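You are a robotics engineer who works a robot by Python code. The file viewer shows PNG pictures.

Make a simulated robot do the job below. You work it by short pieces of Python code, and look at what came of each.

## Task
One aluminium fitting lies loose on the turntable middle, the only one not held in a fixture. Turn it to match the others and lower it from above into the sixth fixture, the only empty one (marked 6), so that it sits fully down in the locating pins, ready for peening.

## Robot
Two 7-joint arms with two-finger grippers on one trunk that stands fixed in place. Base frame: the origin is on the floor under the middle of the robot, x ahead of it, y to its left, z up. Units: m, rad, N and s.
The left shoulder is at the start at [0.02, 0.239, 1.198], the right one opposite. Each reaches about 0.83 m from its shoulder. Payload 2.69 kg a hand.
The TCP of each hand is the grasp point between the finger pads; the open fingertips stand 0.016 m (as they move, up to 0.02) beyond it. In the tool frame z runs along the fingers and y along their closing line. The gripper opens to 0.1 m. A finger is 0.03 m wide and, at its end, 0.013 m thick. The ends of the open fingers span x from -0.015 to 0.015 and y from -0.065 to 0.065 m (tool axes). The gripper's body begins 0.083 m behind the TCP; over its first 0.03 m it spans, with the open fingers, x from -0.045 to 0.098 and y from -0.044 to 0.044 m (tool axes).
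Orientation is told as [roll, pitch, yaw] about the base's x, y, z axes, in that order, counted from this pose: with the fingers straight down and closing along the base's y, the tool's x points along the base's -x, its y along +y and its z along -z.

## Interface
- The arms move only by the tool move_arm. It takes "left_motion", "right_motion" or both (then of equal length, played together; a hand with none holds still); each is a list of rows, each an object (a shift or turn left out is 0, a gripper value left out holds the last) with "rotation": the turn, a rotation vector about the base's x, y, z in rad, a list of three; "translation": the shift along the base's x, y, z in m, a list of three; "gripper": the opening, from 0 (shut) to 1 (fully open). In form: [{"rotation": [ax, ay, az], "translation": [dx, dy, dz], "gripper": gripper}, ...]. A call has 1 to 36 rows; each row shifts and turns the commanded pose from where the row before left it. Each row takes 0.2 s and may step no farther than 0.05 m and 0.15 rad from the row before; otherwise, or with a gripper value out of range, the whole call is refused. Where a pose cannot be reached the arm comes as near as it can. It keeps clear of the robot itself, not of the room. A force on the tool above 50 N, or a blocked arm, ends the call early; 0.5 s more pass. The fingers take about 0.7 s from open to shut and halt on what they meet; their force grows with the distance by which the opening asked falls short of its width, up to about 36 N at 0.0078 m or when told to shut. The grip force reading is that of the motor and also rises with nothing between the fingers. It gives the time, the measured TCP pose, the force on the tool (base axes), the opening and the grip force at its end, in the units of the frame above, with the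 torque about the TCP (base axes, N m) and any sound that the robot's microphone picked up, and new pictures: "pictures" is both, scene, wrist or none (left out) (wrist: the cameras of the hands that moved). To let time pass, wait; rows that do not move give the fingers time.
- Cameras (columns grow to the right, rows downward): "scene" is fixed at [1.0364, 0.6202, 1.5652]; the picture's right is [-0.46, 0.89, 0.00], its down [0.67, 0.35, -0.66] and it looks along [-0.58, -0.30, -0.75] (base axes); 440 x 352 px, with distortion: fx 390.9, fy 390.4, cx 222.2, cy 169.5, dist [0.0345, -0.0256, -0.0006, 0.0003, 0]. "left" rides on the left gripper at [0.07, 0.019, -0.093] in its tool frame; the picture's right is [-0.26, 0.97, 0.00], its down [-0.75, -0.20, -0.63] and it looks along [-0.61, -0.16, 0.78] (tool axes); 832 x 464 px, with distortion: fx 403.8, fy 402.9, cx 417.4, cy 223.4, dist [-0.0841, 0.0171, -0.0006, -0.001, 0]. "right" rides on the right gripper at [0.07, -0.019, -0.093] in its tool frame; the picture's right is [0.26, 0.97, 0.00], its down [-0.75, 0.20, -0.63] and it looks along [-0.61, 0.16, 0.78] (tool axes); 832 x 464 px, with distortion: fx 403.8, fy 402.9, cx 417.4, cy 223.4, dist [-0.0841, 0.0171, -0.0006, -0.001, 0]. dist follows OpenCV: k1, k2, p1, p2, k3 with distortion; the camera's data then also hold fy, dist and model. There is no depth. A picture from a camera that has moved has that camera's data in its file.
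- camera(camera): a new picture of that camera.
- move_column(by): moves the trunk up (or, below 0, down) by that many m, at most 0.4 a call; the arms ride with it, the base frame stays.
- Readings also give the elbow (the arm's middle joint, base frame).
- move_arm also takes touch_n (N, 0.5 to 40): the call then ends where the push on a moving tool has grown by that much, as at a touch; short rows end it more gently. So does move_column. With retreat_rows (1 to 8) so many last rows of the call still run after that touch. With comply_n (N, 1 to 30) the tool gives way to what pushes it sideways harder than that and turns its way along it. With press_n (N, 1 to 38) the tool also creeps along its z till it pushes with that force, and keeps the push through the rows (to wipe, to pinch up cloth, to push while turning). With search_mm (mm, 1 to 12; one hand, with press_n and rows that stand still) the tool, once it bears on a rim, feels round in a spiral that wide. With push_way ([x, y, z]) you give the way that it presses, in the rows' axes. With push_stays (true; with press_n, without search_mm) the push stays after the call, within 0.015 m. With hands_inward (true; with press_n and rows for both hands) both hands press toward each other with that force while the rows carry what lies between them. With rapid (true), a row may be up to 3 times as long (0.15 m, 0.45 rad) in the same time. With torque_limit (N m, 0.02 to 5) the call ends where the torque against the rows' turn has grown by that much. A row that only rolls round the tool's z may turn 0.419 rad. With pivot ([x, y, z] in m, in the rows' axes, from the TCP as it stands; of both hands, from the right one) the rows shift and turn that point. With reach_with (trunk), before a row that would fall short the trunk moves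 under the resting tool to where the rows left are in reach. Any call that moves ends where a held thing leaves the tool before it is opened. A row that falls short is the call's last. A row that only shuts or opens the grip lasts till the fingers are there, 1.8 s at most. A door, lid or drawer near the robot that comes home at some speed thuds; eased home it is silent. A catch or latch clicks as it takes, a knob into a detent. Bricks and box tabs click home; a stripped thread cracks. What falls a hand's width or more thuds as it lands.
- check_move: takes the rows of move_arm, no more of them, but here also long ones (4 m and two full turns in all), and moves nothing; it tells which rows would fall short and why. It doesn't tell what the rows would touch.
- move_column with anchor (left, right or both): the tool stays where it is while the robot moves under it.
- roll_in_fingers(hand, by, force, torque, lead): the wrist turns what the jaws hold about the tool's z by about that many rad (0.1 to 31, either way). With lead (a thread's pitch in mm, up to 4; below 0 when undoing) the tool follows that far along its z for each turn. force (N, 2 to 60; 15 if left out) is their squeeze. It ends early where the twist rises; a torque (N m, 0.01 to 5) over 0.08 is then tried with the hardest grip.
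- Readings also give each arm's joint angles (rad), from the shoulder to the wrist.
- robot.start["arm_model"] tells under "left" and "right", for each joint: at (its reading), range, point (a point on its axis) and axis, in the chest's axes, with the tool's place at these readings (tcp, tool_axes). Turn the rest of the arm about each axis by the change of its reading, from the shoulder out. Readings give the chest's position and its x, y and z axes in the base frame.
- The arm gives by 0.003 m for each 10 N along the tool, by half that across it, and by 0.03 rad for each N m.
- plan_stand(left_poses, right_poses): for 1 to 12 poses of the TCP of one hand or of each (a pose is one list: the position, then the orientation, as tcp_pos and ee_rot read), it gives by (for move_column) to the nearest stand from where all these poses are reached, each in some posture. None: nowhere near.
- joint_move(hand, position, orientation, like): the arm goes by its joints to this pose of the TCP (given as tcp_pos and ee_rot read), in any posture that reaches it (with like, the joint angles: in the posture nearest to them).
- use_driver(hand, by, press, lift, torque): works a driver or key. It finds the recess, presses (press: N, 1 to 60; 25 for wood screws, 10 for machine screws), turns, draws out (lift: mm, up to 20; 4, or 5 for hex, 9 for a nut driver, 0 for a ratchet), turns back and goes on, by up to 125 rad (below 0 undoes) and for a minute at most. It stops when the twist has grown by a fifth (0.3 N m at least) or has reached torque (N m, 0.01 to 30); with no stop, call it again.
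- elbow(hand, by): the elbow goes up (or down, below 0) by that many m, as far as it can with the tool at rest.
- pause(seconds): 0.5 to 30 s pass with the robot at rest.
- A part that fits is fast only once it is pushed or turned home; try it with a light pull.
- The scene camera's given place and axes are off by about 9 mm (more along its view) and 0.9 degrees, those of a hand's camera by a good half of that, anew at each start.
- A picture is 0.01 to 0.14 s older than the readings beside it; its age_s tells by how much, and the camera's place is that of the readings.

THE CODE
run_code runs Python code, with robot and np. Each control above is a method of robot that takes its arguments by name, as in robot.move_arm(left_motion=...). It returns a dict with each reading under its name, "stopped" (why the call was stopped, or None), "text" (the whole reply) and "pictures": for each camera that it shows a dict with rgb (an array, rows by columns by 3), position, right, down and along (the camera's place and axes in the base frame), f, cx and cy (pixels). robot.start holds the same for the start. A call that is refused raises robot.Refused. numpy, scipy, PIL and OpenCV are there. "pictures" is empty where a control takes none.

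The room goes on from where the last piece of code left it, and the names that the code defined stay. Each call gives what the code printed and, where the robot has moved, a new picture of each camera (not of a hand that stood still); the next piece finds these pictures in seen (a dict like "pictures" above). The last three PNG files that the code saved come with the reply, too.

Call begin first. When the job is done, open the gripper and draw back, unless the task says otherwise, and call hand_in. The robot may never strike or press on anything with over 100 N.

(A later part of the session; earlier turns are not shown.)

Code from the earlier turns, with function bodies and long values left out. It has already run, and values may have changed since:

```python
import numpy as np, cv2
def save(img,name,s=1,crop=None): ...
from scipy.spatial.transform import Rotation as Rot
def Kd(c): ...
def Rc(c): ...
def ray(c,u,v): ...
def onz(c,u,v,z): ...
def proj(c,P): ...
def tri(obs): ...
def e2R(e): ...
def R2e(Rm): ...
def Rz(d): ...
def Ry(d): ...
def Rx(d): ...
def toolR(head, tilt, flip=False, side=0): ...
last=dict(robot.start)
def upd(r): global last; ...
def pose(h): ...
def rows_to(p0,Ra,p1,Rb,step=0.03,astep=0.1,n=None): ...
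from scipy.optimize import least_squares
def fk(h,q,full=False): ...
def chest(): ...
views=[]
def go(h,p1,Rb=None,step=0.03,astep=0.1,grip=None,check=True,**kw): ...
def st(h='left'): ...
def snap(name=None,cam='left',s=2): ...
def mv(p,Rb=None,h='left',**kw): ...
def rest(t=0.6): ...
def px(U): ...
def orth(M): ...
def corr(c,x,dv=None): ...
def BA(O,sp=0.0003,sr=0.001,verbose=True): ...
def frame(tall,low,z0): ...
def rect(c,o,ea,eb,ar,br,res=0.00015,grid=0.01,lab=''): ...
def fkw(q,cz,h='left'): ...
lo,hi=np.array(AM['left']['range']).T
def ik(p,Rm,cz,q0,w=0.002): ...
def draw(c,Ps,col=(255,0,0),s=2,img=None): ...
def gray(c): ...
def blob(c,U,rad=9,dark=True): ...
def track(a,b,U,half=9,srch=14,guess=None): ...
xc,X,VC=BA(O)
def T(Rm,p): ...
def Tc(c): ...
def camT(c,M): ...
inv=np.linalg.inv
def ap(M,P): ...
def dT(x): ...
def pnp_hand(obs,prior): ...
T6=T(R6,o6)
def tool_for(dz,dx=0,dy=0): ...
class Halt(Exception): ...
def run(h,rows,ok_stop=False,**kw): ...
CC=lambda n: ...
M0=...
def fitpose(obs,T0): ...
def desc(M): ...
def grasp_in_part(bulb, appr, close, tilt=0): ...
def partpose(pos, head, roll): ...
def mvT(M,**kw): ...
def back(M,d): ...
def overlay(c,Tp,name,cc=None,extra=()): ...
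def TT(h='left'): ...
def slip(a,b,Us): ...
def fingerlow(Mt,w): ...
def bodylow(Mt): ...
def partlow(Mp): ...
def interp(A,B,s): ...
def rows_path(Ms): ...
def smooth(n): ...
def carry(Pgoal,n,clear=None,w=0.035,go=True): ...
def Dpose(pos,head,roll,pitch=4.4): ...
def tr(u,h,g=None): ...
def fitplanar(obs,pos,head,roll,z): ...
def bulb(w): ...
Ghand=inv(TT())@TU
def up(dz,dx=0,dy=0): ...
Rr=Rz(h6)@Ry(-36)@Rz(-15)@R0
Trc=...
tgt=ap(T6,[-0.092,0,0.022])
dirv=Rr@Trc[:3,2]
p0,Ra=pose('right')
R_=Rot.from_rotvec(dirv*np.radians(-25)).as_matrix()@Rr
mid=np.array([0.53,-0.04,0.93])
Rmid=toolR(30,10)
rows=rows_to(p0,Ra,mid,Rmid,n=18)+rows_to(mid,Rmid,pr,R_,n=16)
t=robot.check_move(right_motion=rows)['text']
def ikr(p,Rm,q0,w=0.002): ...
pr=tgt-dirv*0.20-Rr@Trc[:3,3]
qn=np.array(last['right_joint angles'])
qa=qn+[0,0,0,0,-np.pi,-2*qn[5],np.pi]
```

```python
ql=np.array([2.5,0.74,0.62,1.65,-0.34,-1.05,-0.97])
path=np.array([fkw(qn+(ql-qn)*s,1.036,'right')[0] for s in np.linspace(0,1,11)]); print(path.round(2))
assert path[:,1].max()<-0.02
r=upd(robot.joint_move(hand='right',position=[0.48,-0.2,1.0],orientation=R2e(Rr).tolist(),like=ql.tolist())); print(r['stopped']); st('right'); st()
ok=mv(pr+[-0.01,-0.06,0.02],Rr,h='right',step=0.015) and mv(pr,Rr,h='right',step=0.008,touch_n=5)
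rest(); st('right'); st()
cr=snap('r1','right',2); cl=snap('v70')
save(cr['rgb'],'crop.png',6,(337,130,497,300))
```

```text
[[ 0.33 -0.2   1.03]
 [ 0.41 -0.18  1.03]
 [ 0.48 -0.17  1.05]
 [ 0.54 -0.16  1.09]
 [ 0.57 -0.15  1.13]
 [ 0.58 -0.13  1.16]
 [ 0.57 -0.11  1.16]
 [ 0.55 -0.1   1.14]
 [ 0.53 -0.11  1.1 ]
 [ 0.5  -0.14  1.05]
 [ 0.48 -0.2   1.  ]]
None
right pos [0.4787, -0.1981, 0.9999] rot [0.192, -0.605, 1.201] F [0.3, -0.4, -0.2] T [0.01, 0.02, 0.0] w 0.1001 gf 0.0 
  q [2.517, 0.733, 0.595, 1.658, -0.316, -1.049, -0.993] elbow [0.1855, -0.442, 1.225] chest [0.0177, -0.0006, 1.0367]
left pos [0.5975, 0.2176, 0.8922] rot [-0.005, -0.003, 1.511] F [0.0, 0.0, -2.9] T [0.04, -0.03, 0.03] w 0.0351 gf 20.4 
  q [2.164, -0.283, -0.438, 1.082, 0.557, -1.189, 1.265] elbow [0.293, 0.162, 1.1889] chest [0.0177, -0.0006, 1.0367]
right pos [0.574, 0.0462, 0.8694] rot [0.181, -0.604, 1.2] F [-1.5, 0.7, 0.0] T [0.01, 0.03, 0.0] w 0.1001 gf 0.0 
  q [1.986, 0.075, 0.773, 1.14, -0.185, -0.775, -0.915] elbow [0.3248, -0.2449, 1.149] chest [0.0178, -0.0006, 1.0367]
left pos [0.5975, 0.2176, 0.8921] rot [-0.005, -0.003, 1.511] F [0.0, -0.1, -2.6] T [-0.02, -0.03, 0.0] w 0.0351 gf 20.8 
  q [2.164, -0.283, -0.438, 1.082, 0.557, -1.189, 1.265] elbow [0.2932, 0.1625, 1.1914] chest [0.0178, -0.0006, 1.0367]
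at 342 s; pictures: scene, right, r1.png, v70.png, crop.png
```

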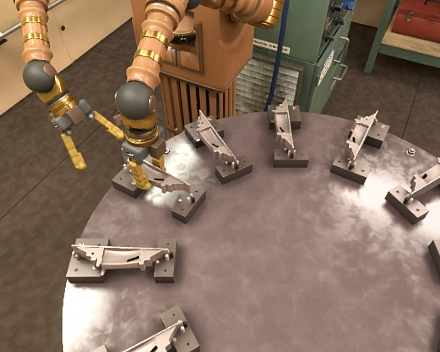

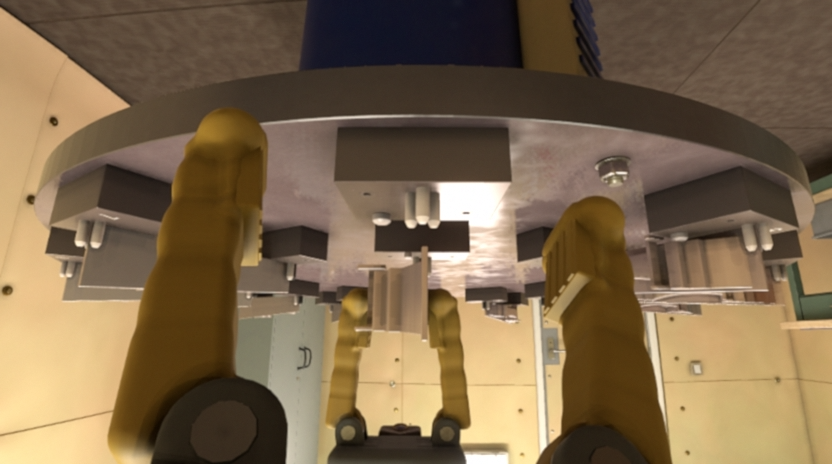

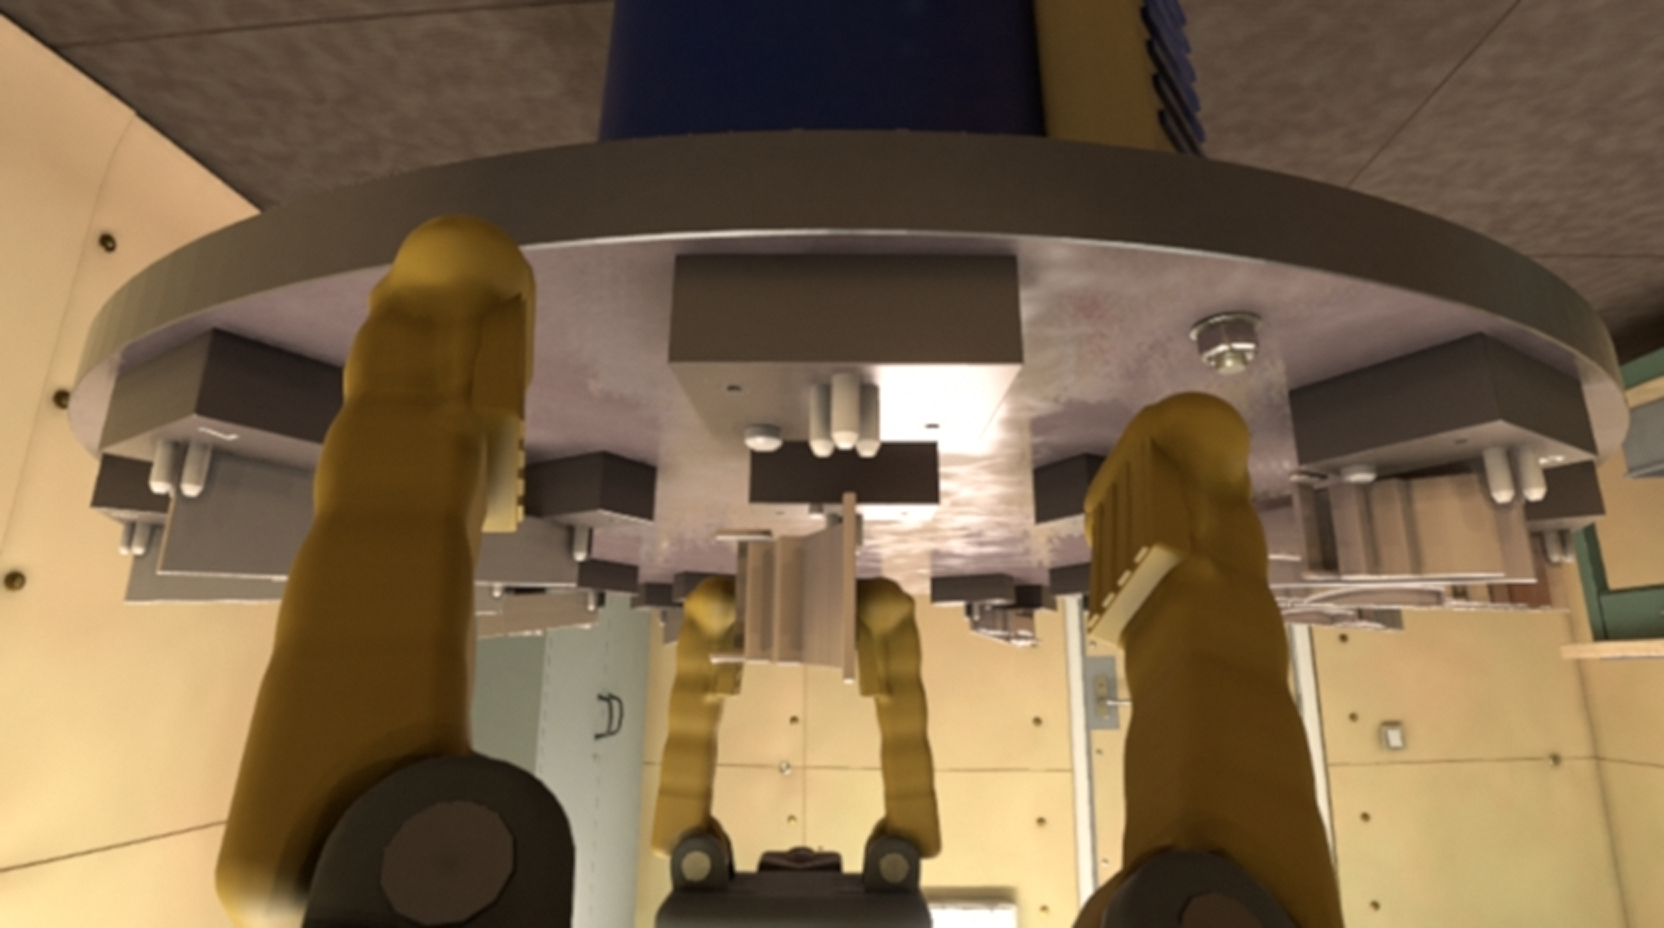

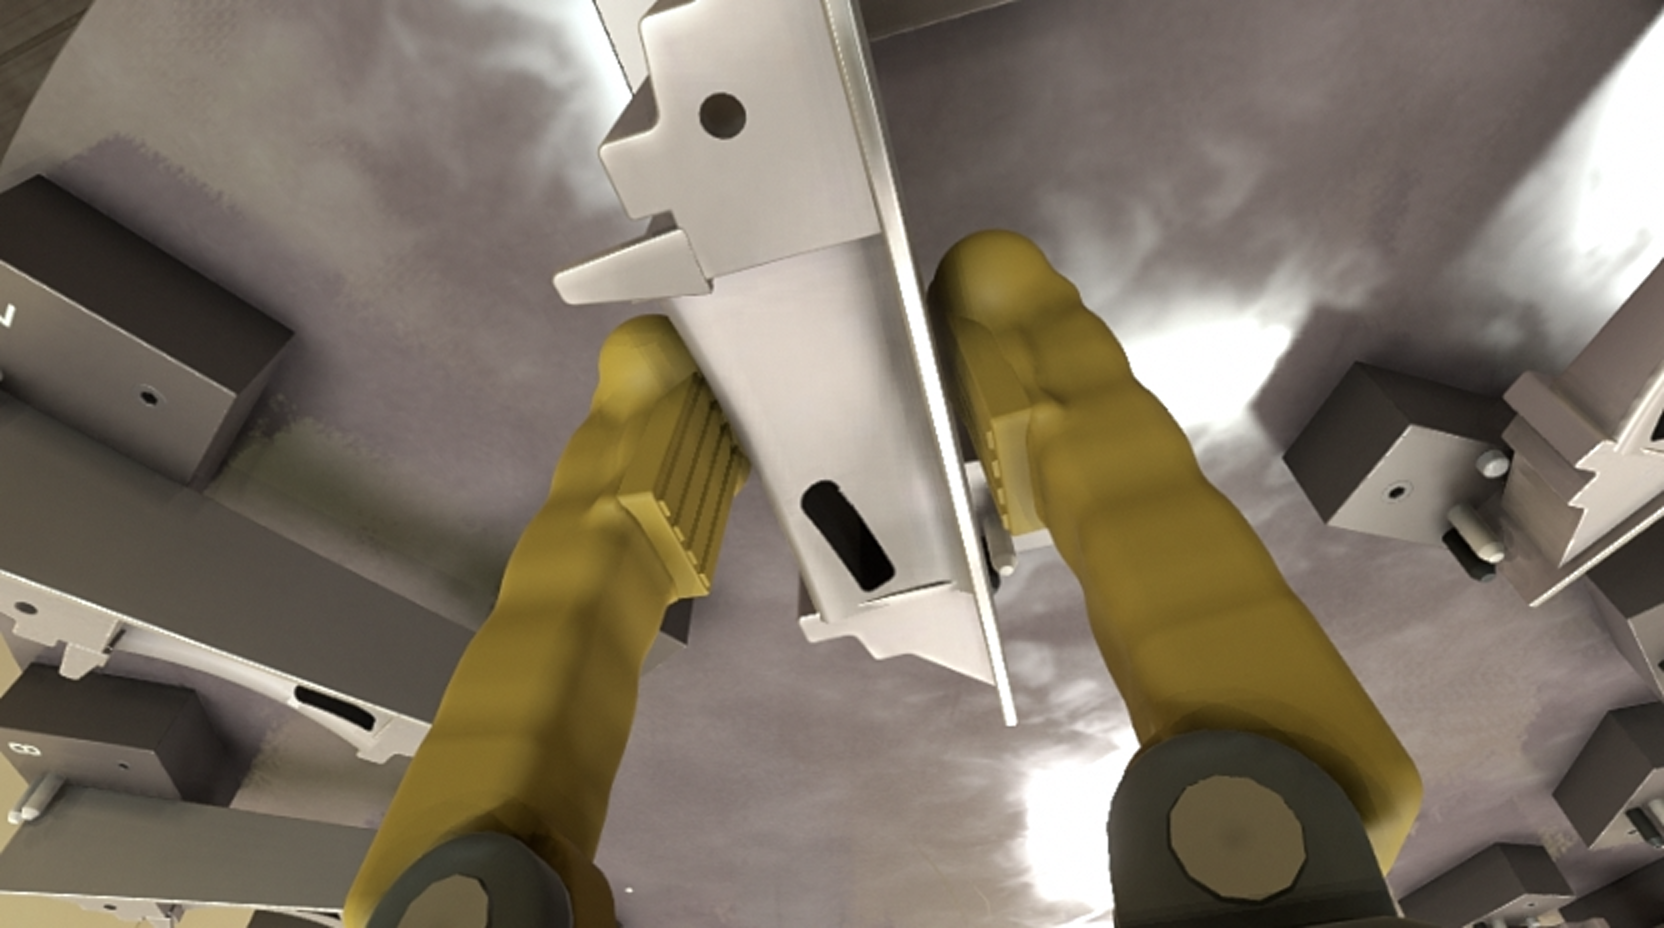

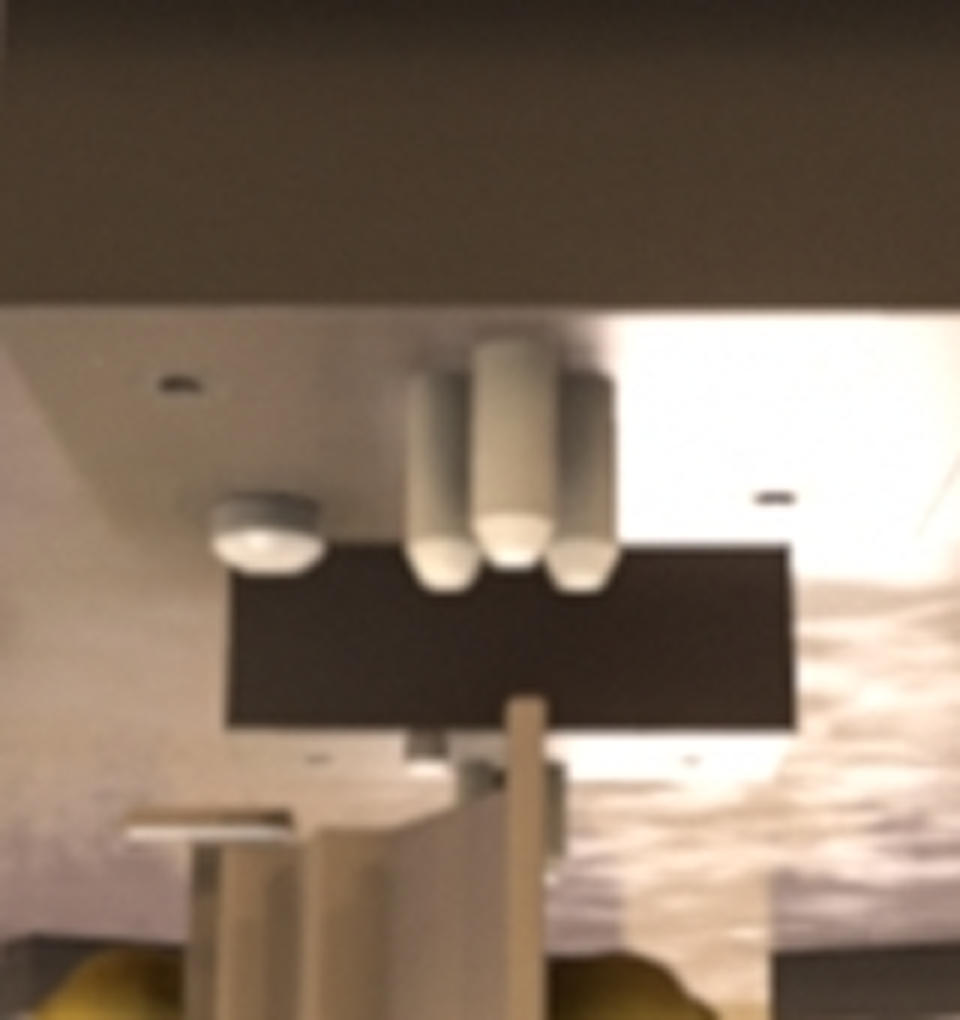

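```python
V={v['name']:v for v in views if v.get('name')}
add={'SsA':{'v0':(768,680),'v1':(888,791),'v2':(605,778),'v3':(394,519),'v5':(1573,249),'v6':(1577,412),'v9':(1622,697)},
'Sc2':{'v0':(784,650),'v1':(913,749),'v2':(618,738),'v5':(1490,245),'v6':(1501,410),'v9':(1590,672)},
'Sc2b':{'v0':(784,597),'v1':(908,686),'v2':(637,678),'v5':(1422,236),'v6':(1438,375)},
'Sc1b':{'v0':(659,638),'v1':(752,739),'v3':(290,381)},'Shole':{'v0':(824,807),'v3':(349,684),'v4':(1443,677)},
'Fc8':{'v3':(1392,304),'v5':(397,147),'v6':(447,322),'v7':(981,209),'v9':(1036,197)},'Fc7':{'v5':(411,7),'v6':(458,190),'v7':(954,81),'v9':(1152,103)}}
for n,o in add.items():
    X[n],e=tri([(VC[v],*px(u)) for v,u in o.items()]); print(n,X[n],np.abs(e).max())
def locate(c,ob,base=None,sp=0.002,sr=0.004):
    c=corr(c,xc) if base is None else base; Tn=Tc(c); Pw=np.array([X[n] for n in ob]); U=px(list(ob.values()))
    def f(x): return np.r_[(proj(camT(c,Tn@dT(x)),Pw)-U).ravel()/0.5,x[:3]/sp,x[3:]/sr]
    s=least_squares(f,np.zeros(6),x_scale=1e-3,loss='soft_l1'); print('cam shift',(s.x*1e3).round(1),'res',dict(zip(ob,(s.fun[:-6].reshape(-1,2)*0.5).round(1).tolist()))); return camT(c,Tn@dT(s.x))
obL=dict(SsA=(149,396),Sc2=(235,396),Sc2b=(294,332),Sc1b=(37,175),Shole=(26,608),FsD=(1397,492),Flow=(1534,604),Fp5=(1496,556),Fc8=(1411,426),Fc7=(1329,524),p4=(1007,570))
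cL=locate(V['v70'],obL)
obR=dict(c4=(669,361),c1=(1023,364),sB=(733,387.5),sA=(932,426),p2=(822,455),p1=(867.5,455),p3=(844.5,447),p8=(763,443),c8=(749,502),c5=(939,503))
cR=locate(V['r1'],obR,base=V['r1'],sp=0.006,sr=0.012)
obP=dict(hole=tuple(blob(V['v70'],(722,116),16)),TL=(1010.5,724),k1=(877,659),k2=(809,643),k3=(799,618),k4=(599,151),k5=(639,22))
obPR=dict(BT=(849.3,492.5),TT=(849,682))
def fitpart(cL,obP,cR,obPR,P0):
    def f(x):
        P=P0@dT(x)
        return np.r_[(proj(cL,ap(P,[M0[n] for n in obP]))-px(list(obP.values()))).ravel()/np.repeat([0.7 if n in('hole','TL') else 1.5 for n in obP],2),
                     (proj(cR,ap(P,[M0[n] for n in obPR]))-px(list(obPR.values()))).ravel()/0.4,x[:3]/0.003,x[3:]/0.01]
    s=least_squares(f,np.zeros(6),x_scale=1e-3); print('res',s.fun[:-6].round(1)); return P0@dT(s.x)
def report(P):
    Q=inv(T6)@P; print('tall/low bottom corners in fixture (mm)',(ap(Q,[M0['BT'],M0['BL']])*1e3).round(1).tolist(),'rot deg',np.degrees(Rot.from_matrix(Q[:3,:3]).as_rotvec()).round(2))
report(TT()@Ghand)
Pn=fitpart(cL,obP,cR,obPR,TT()@Ghand); report(Pn)
im=draw(cR,[X[n] for n in obR],s=2); im=draw(cR,ap(Pn,[M0['BT'],M0['TT'],M0['BL'],M0['lugB'],M0['lugT']]),(0,255,0),img=im); save(im,'crop.png',3,(650,330,1050,720))
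```

```text
SsA [0.7773 0.1973 0.8296] 0.8
Sc2 [0.7545 0.2049 0.8296] 1.0
Sc2b [0.754  0.2047 0.8005] 0.9
Sc1b [0.7826 0.144  0.8026] 0.7
Shole [0.8123 0.2219 0.8712] 0.2
Fc8 [0.4682 0.3124 0.8285] 1.2
Fc7 [0.4882 0.3446 0.8283] 1.2
cam shift [-1.3 -0.2 -0.6 -2.6  0.6 -2.1] res {'SsA': [0.1, 0.3], 'Sc2': [0.3, -0.1], 'Sc2b': [-0.3, 0.8], 'Sc1b': [0.1, -0.1], 'Shole': [-0.3, -0.2], 'FsD': [0.5, 0.3], 'Flow': [0.1, 0.7], 'Fp5': [0.2, 0.3], 'Fc8': [-0.3, -0.6], 'Fc7': [-1.1, -0.7], 'p4': [0.2, -1.5]}
cam shift [  0.6  -3.5  -4.9   1.   -7.8 -11.3] res {'c4': [-1.0, 1.4], 'c1': [0.1, 1.4], 'sB': [0.1, 0.5], 'sA': [0.7, 0.7], 'p2': [0.1, -1.2], 'p1': [-0.0, -1.0], 'p3': [0.1, -2.2], 'p8': [-0.2, -0.7], 'c8': [-0.1, 0.4], 'c5': [-0.1, -0.2]}
tall/low bottom corners in fixture (mm) [[-94.6, 0.2, 28.6], [94.0, -0.3, 28.6]] rot deg [-0.23  0.   -0.14]
res [ 2.3 -0.1 -0.4  0.2 -0.4  0.  -0.4 -0.1 -0.7  0.4 -0.1 -0.9  1.  -0.7
 -0.5 -0.6 -2.2  1. ]
tall/low bottom corners in fixture (mm) [[-95.6, 1.1, 28.6], [93.0, -1.1, 29.7]] rot deg [-0.08 -0.32 -0.68]
at 342 s; pictures: crop.png
```

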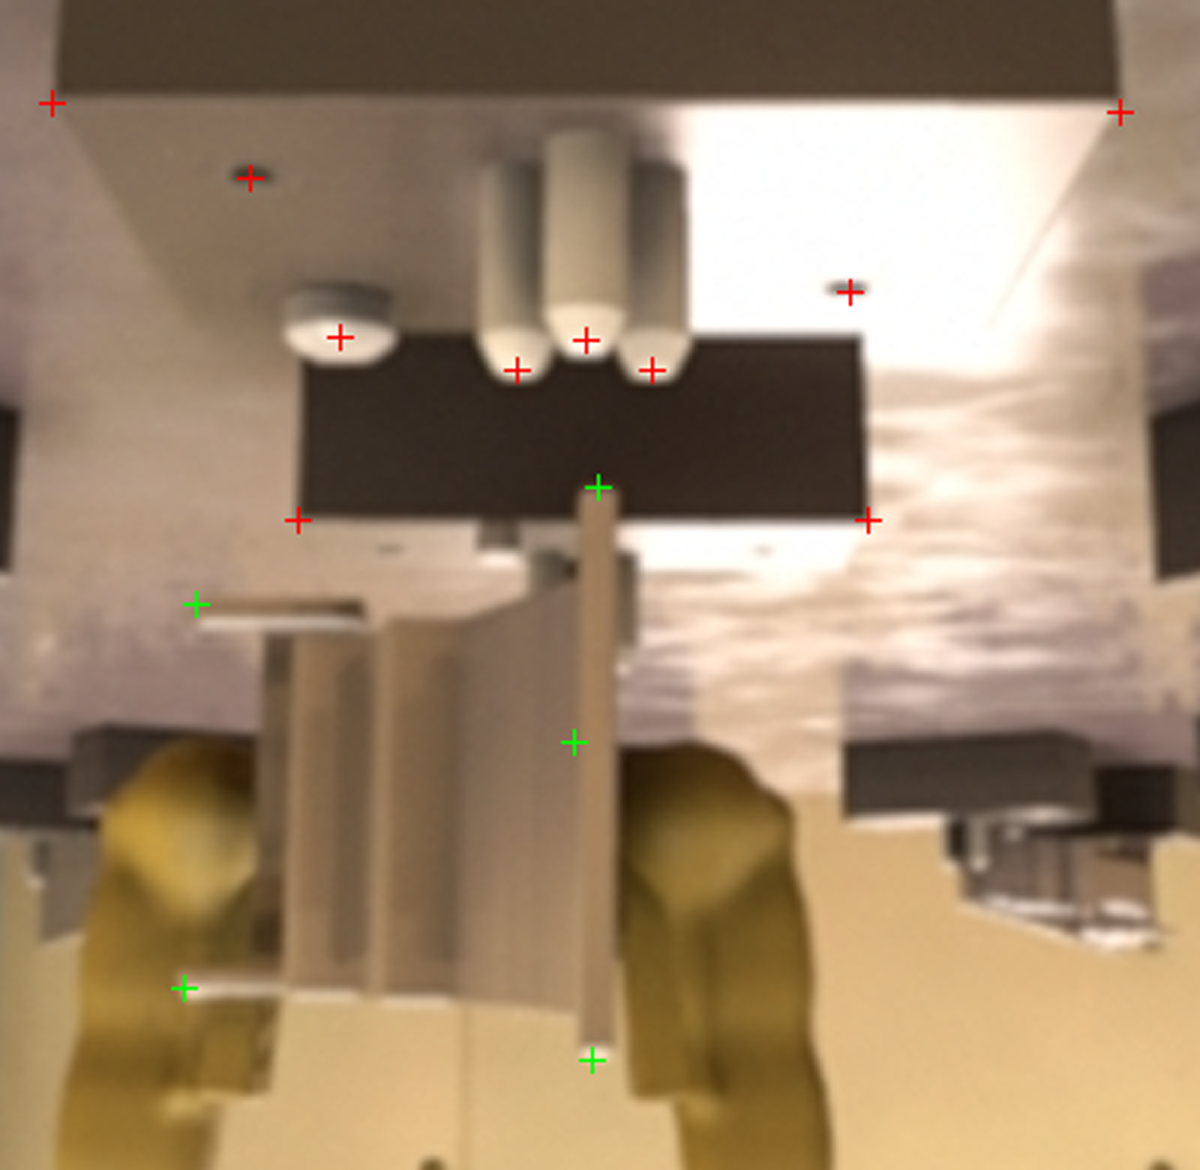

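```python
def nudge(dx=0,dy=0,dz=0,yaw=0,pitch=0,n=3,**kw):
    # shift/turn the held part in the fixture's axes about its own origin
    A=TT(); o=(A@Ghand)[:3,3]; Rm=T6[:3,:3]@Rz(yaw)@Ry(pitch)@T6[:3,:3].T
    B=T(Rm@A[:3,:3],o+Rm@(A[:3,3]-o)+T6[:3,:3]@[dx,dy,dz])
    return run('left',rows_to(A[:3,3],A[:3,:3],B[:3,3],B[:3,:3],n=n),**kw)
def follow(a,b,ob,half=8,srch=14,pred=None):
    out={}
    for n,U in ob.items():
        t,s=track(a,b,U,half=half,srch=srch,guess=None if pred is None else pred[n])
        if s>0.8: out[n]=tuple(t)
    return out
ref=V['v70']; refc=cL
def look(tag):
    cl=snap(tag); cr=snap(tag+'r','right')
    cn=corr(cl,xc); pred={n:(proj(cn,X[n])[0]-proj(corr(ref,xc),X[n])[0])*2+obL[n] for n in obL}
    ob=follow(ref,cl,{n:u for n,u in obL.items() if n!='p4'},pred=pred,srch=6); c1=locate(cl,ob)
    op=follow(ref,cl,obP,half=5,srch=4); op['hole']=tuple(blob(cl,obP['hole'],16)); print('in-hand drift',{n:((np.array(op[n])-obP[n])/2).round(1).tolist() for n in op})
    P=Tc(c1)@inv(Tc(refc))@Pn; report(P)
    g=gray(cr); save(cr['rgb'],'crop.png',8,(372,160,472,290))
    return P
nudge(dx=0.0011,dz=-0.005,yaw=0.7,pitch=0.2); rest(); st(); print(last['left_mean force'])
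P=look('v71')
```

```text
left pos [0.5962, 0.2184, 0.8872] rot [-0.004, -0.001, 1.53] F [0.0, 0.4, -2.9] T [0.02, -0.03, 0.02] w 0.0351 gf 20.2 
  q [2.159, -0.279, -0.436, 1.094, 0.562, -1.175, 1.272] elbow [0.2962, 0.1617, 1.187] chest [0.0178, -0.0006, 1.0367]
[-0.11, 0.3, -3.09]
cam shift [-1.8  0.3  0.5 -0.6  2.4 -0.9] res {'SsA': [0.1, 0.1], 'Sc2': [0.2, -0.5], 'Sc2b': [-0.4, 0.7], 'Sc1b': [-0.0, -0.1], 'FsD': [0.5, 0.2], 'Flow': [0.1, 0.7], 'Fp5': [-0.1, 0.2], 'Fc8': [-0.1, -0.8], 'Fc7': [-1.2, -0.9]}
in-hand drift {'hole': [0.0, 0.0], 'TL': [-0.0, -0.1], 'k1': [-0.0, -0.0], 'k2': [-0.1, -0.1], 'k3': [0.0, 0.0], 'k4': [0.1, 0.1], 'k5': [0.3, 0.2]}
tall/low bottom corners in fixture (mm) [[-94.0, 0.5, 24.0], [94.6, 1.4, 23.8]] rot deg [-0.1   0.08  0.28]
at 343 s; pictures: scene, left, v71.png, v71r.png, crop.png
```

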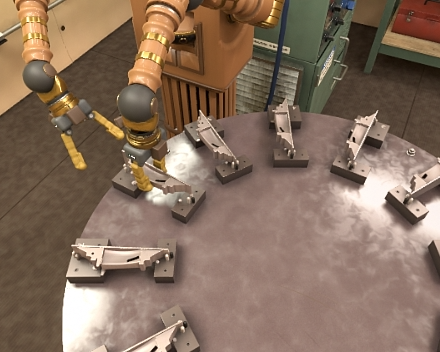

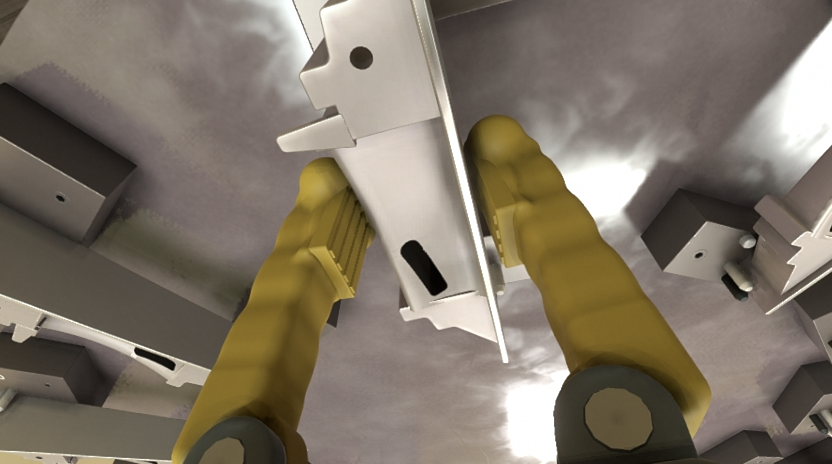

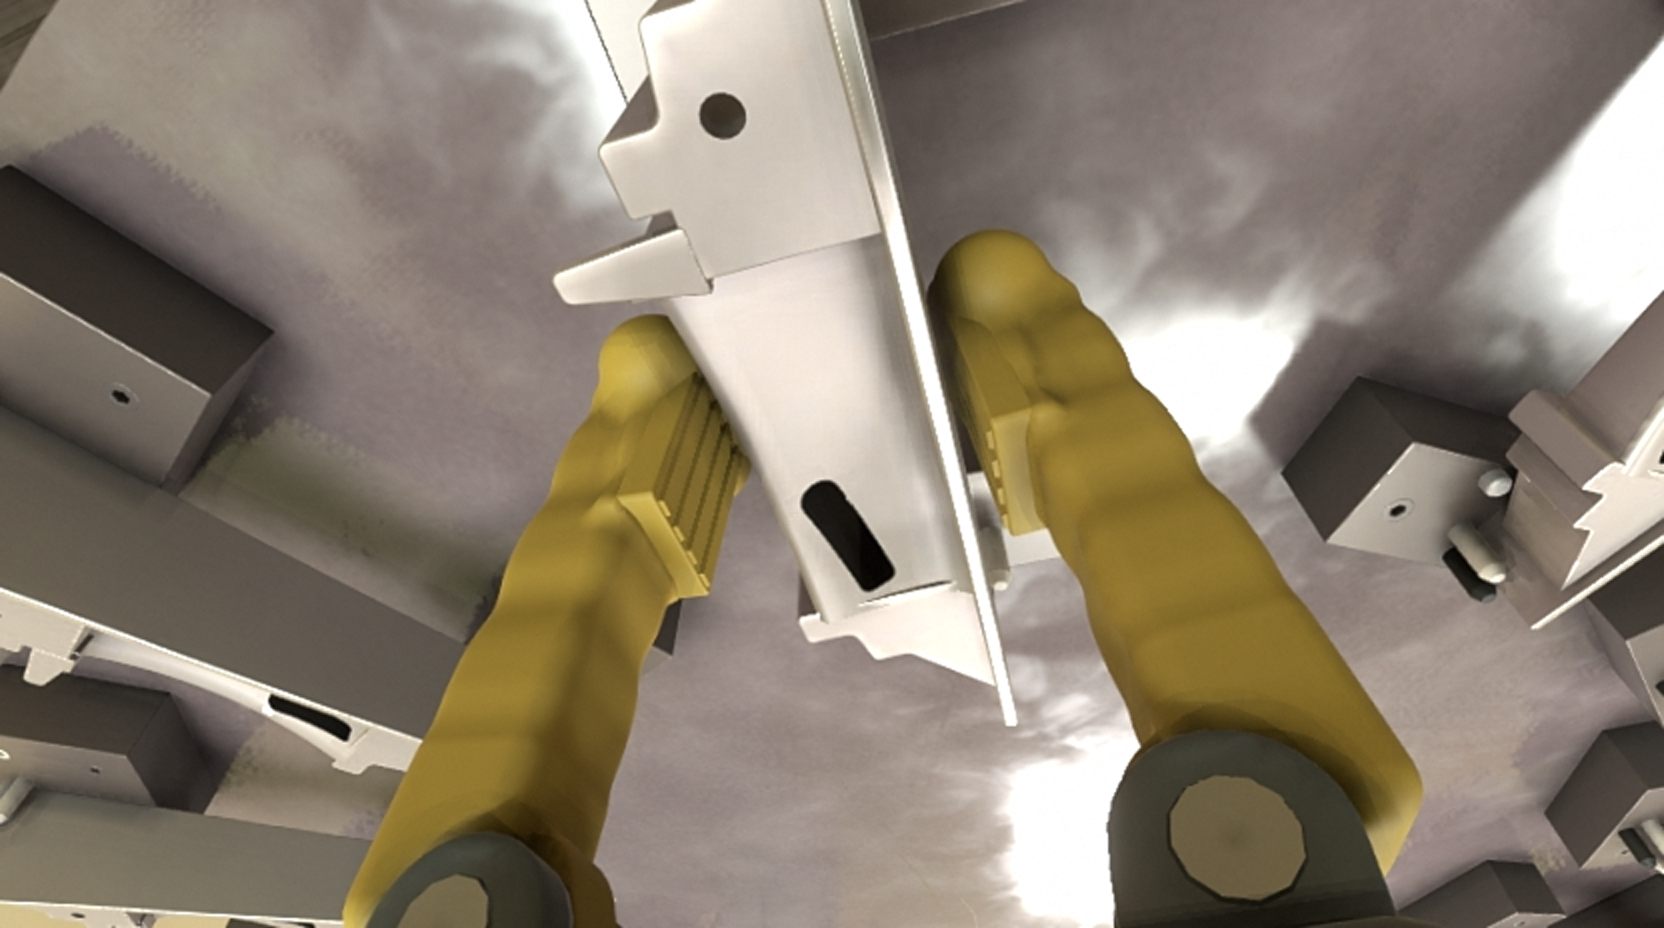

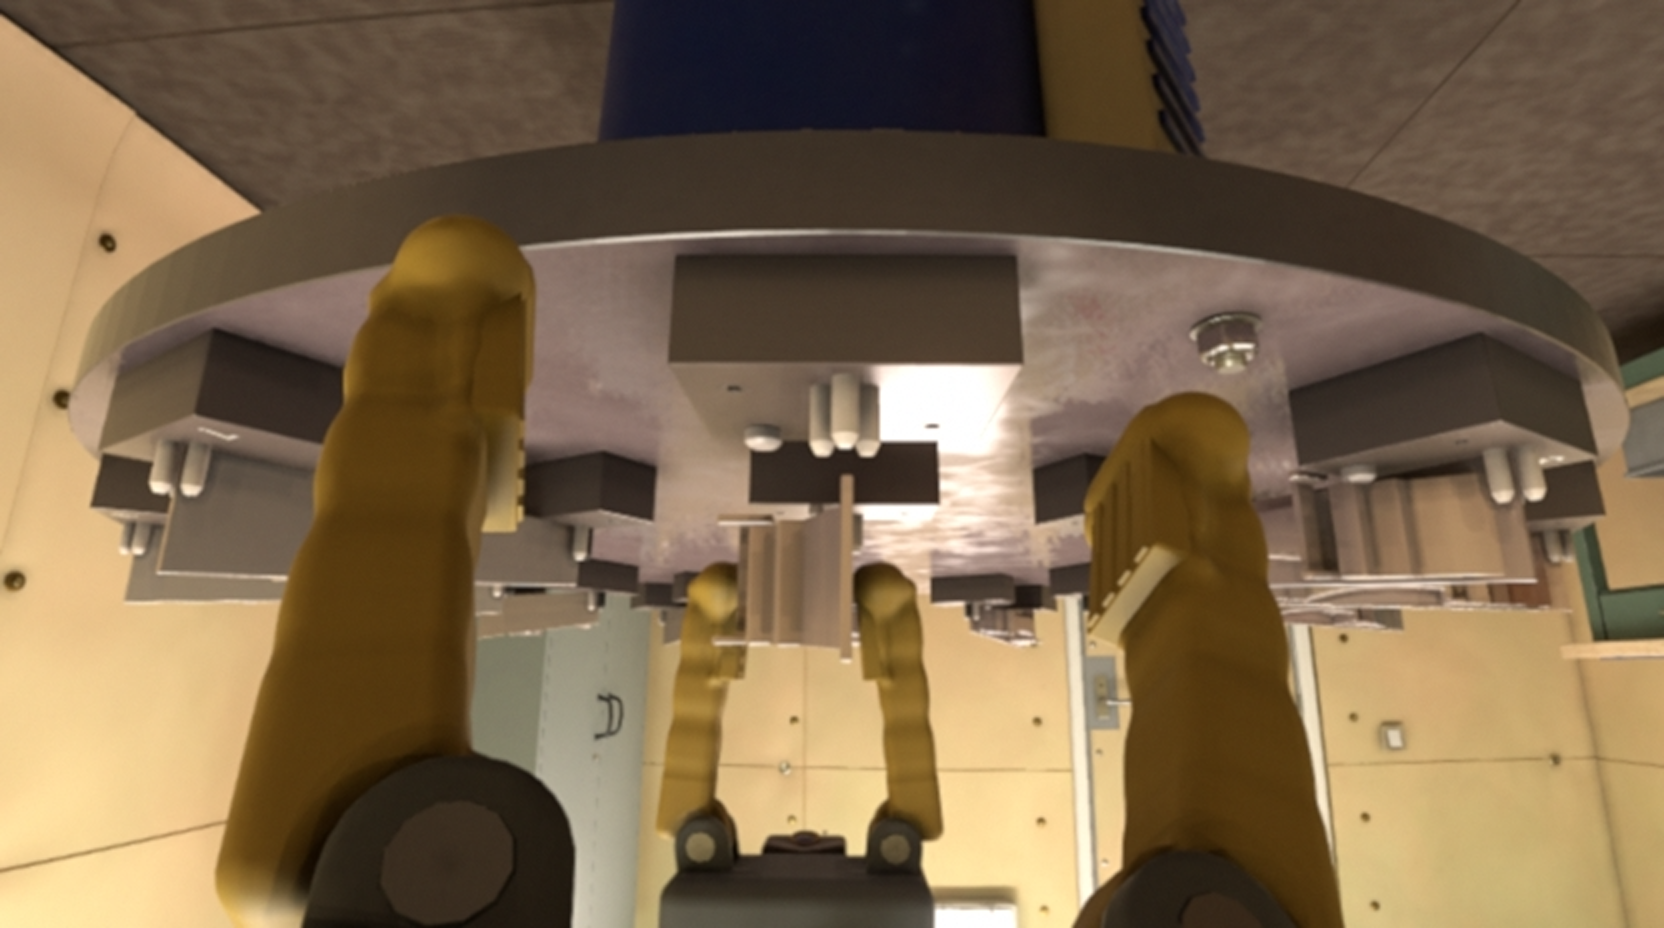

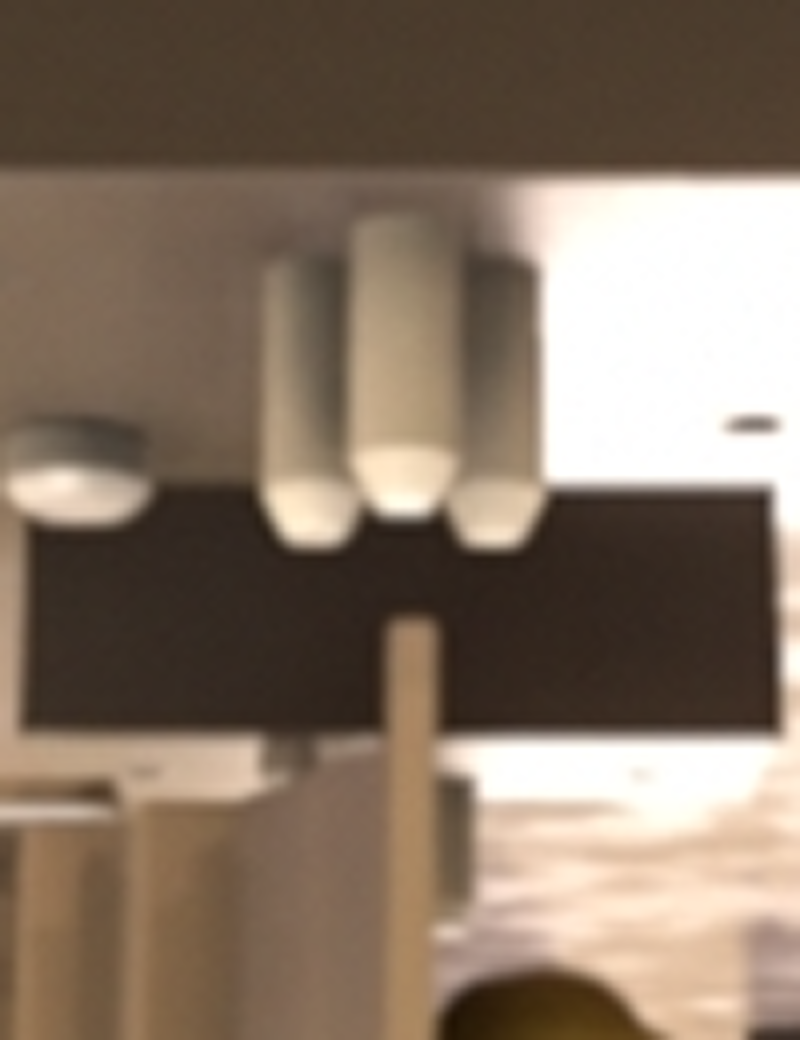

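```python
nudge(dy=-0.0008,dz=-0.003,yaw=-0.2); rest(); print(last['left_mean force']); P=look('v72')
Q=ap(inv(T6)@P,[M0['BT'],M0['BL']])
if np.abs(Q[:,1]).max()<0.0011 and abs(Q[:,0].mean())<0.0012:
    r=run('left',[{'translation':[0,0,-0.001]}]*9,ok_stop=True,touch_n=3); rest(); st(); print(last['left_mean force']); P=look('v73')
```

```text
[0.1, -0.3, -3.05]
cam shift [-3.   0.1 -0.2 -2.6  6.2 -1.2] res {'SsA': [-0.4, 0.2], 'Sc2': [0.1, -0.5], 'Sc2b': [-0.5, 0.6], 'Sc1b': [1.1, 0.0], 'FsD': [0.5, 0.2], 'Flow': [-0.7, 0.6], 'Fp5': [0.5, 0.1], 'Fc8': [0.2, -0.4], 'Fc7': [-0.8, -1.2]}
in-hand drift {'hole': [0.1, 0.0], 'TL': [0.0, 0.0], 'k1': [-0.1, 0.0], 'k2': [-0.1, -0.1], 'k3': [0.0, -0.0], 'k4': [0.1, 0.0], 'k5': [0.1, 0.0]}
tall/low bottom corners in fixture (mm) [[-94.3, -1.5, 20.8], [94.3, -0.1, 21.2]] rot deg [ 0.09 -0.1   0.45]
at 345 s; pictures: scene, v72.png, v72r.png, crop.png
```

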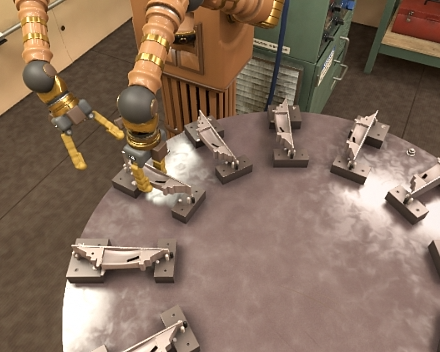

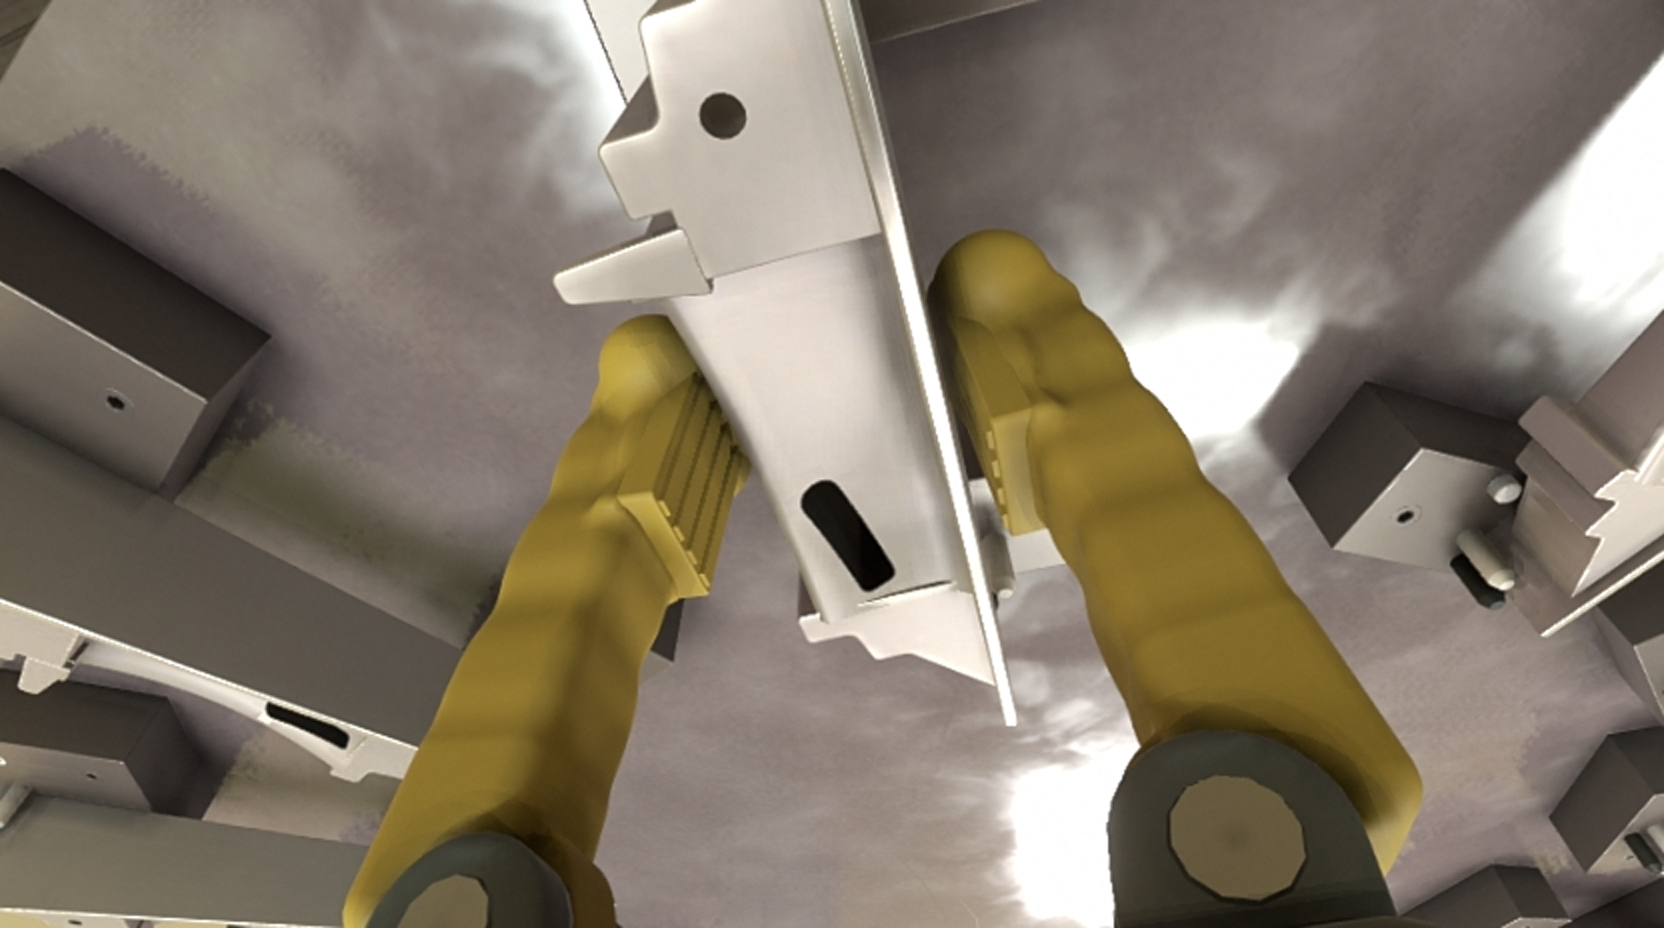

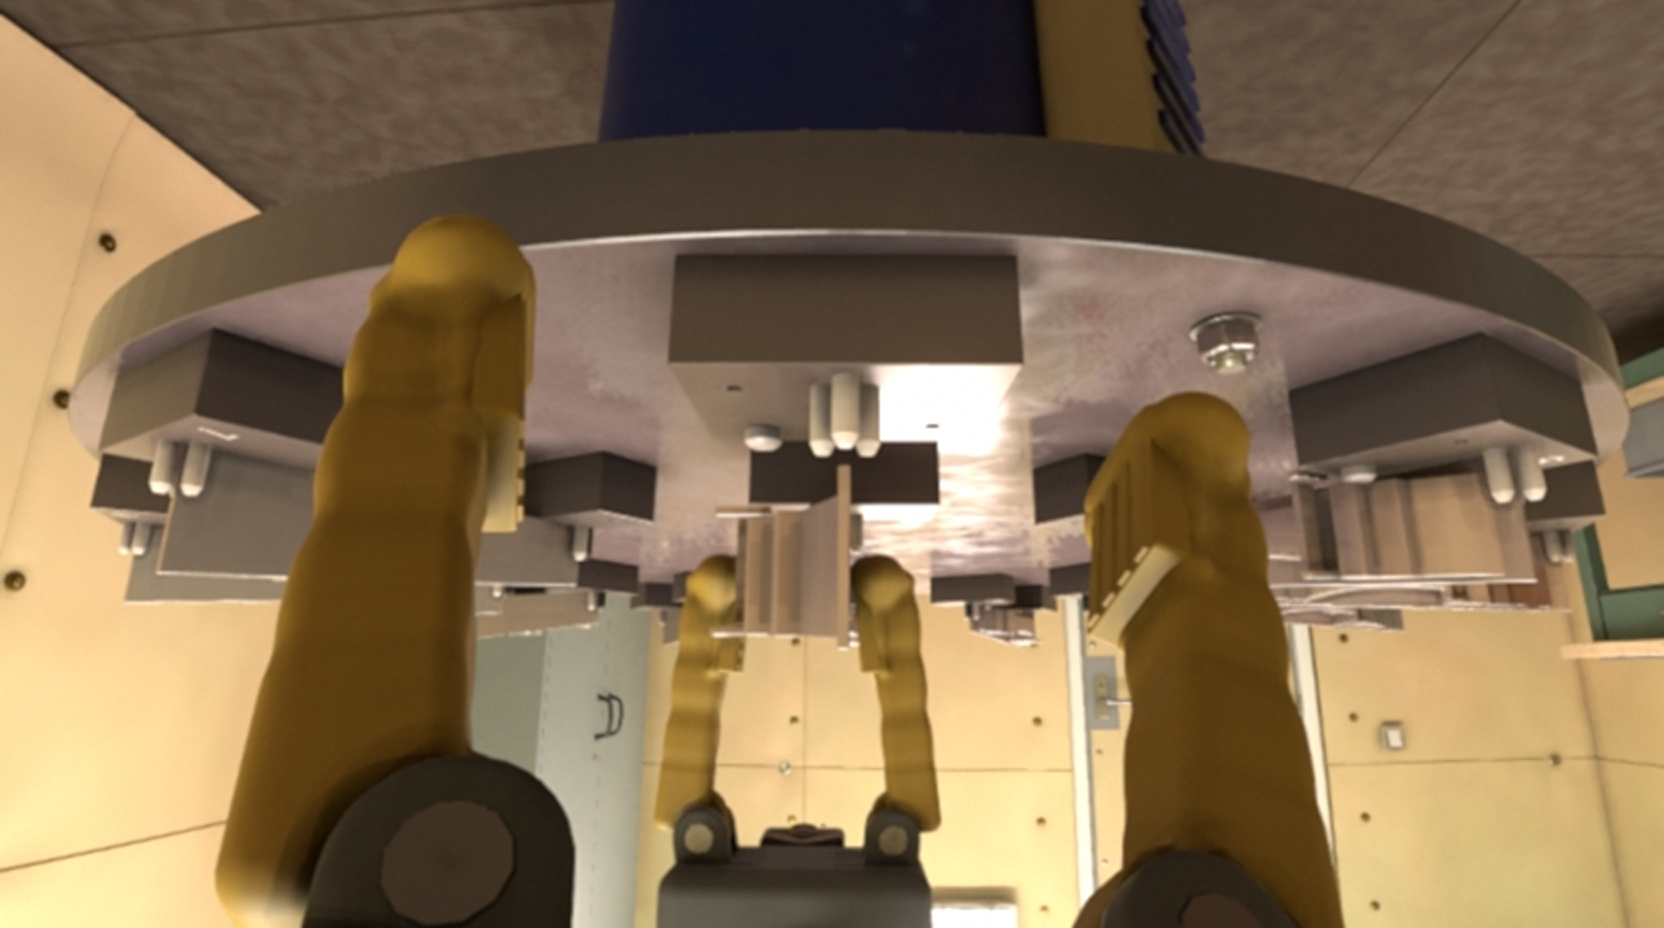

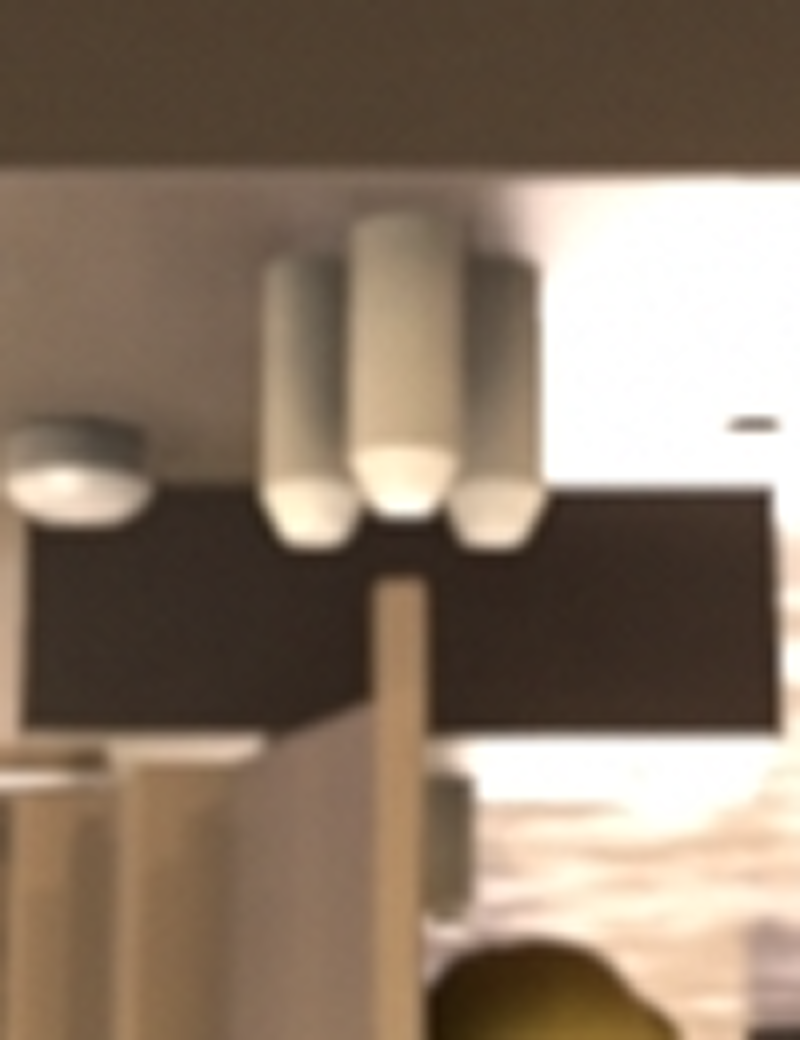

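```python
look('pre')
print(st('left'))
```

```text
cam shift [-3.   0.1 -0.2 -2.5  6.2 -1.2] res {'SsA': [-0.4, 0.2], 'Sc2': [0.1, -0.5], 'Sc2b': [-0.5, 0.6], 'Sc1b': [0.9, 0.0], 'FsD': [0.5, 0.2], 'Flow': [-0.7, 0.6], 'Fp5': [0.5, 0.1], 'Fc8': [0.2, -0.4], 'Fc7': [-0.8, -1.2]}
in-hand drift {'hole': [0.1, 0.0], 'TL': [0.0, 0.0], 'k1': [-0.1, 0.0], 'k2': [-0.1, -0.1], 'k3': [0.0, -0.0], 'k4': [0.1, 0.0], 'k5': [0.2, 0.1]}
tall/low bottom corners in fixture (mm) [[-94.3, -1.6, 20.9], [94.3, -0.1, 21.2]] rot deg [ 0.09 -0.09  0.45]
left pos [0.5976, 0.217, 0.8845] rot [-0.004, -0.001, 1.53] F [0.3, 0.9, -3.2] T [0.0, -0.04, 0.01] w 0.0351 gf 20.1 
  q [2.152, -0.278, -0.436, 1.091, 0.562, -1.171, 1.272] elbow [0.2999, 0.1632, 1.185] chest [0.0178, -0.0006, 1.0367]
None
at 345 s; pictures: pre.png, prer.png, crop.png
```

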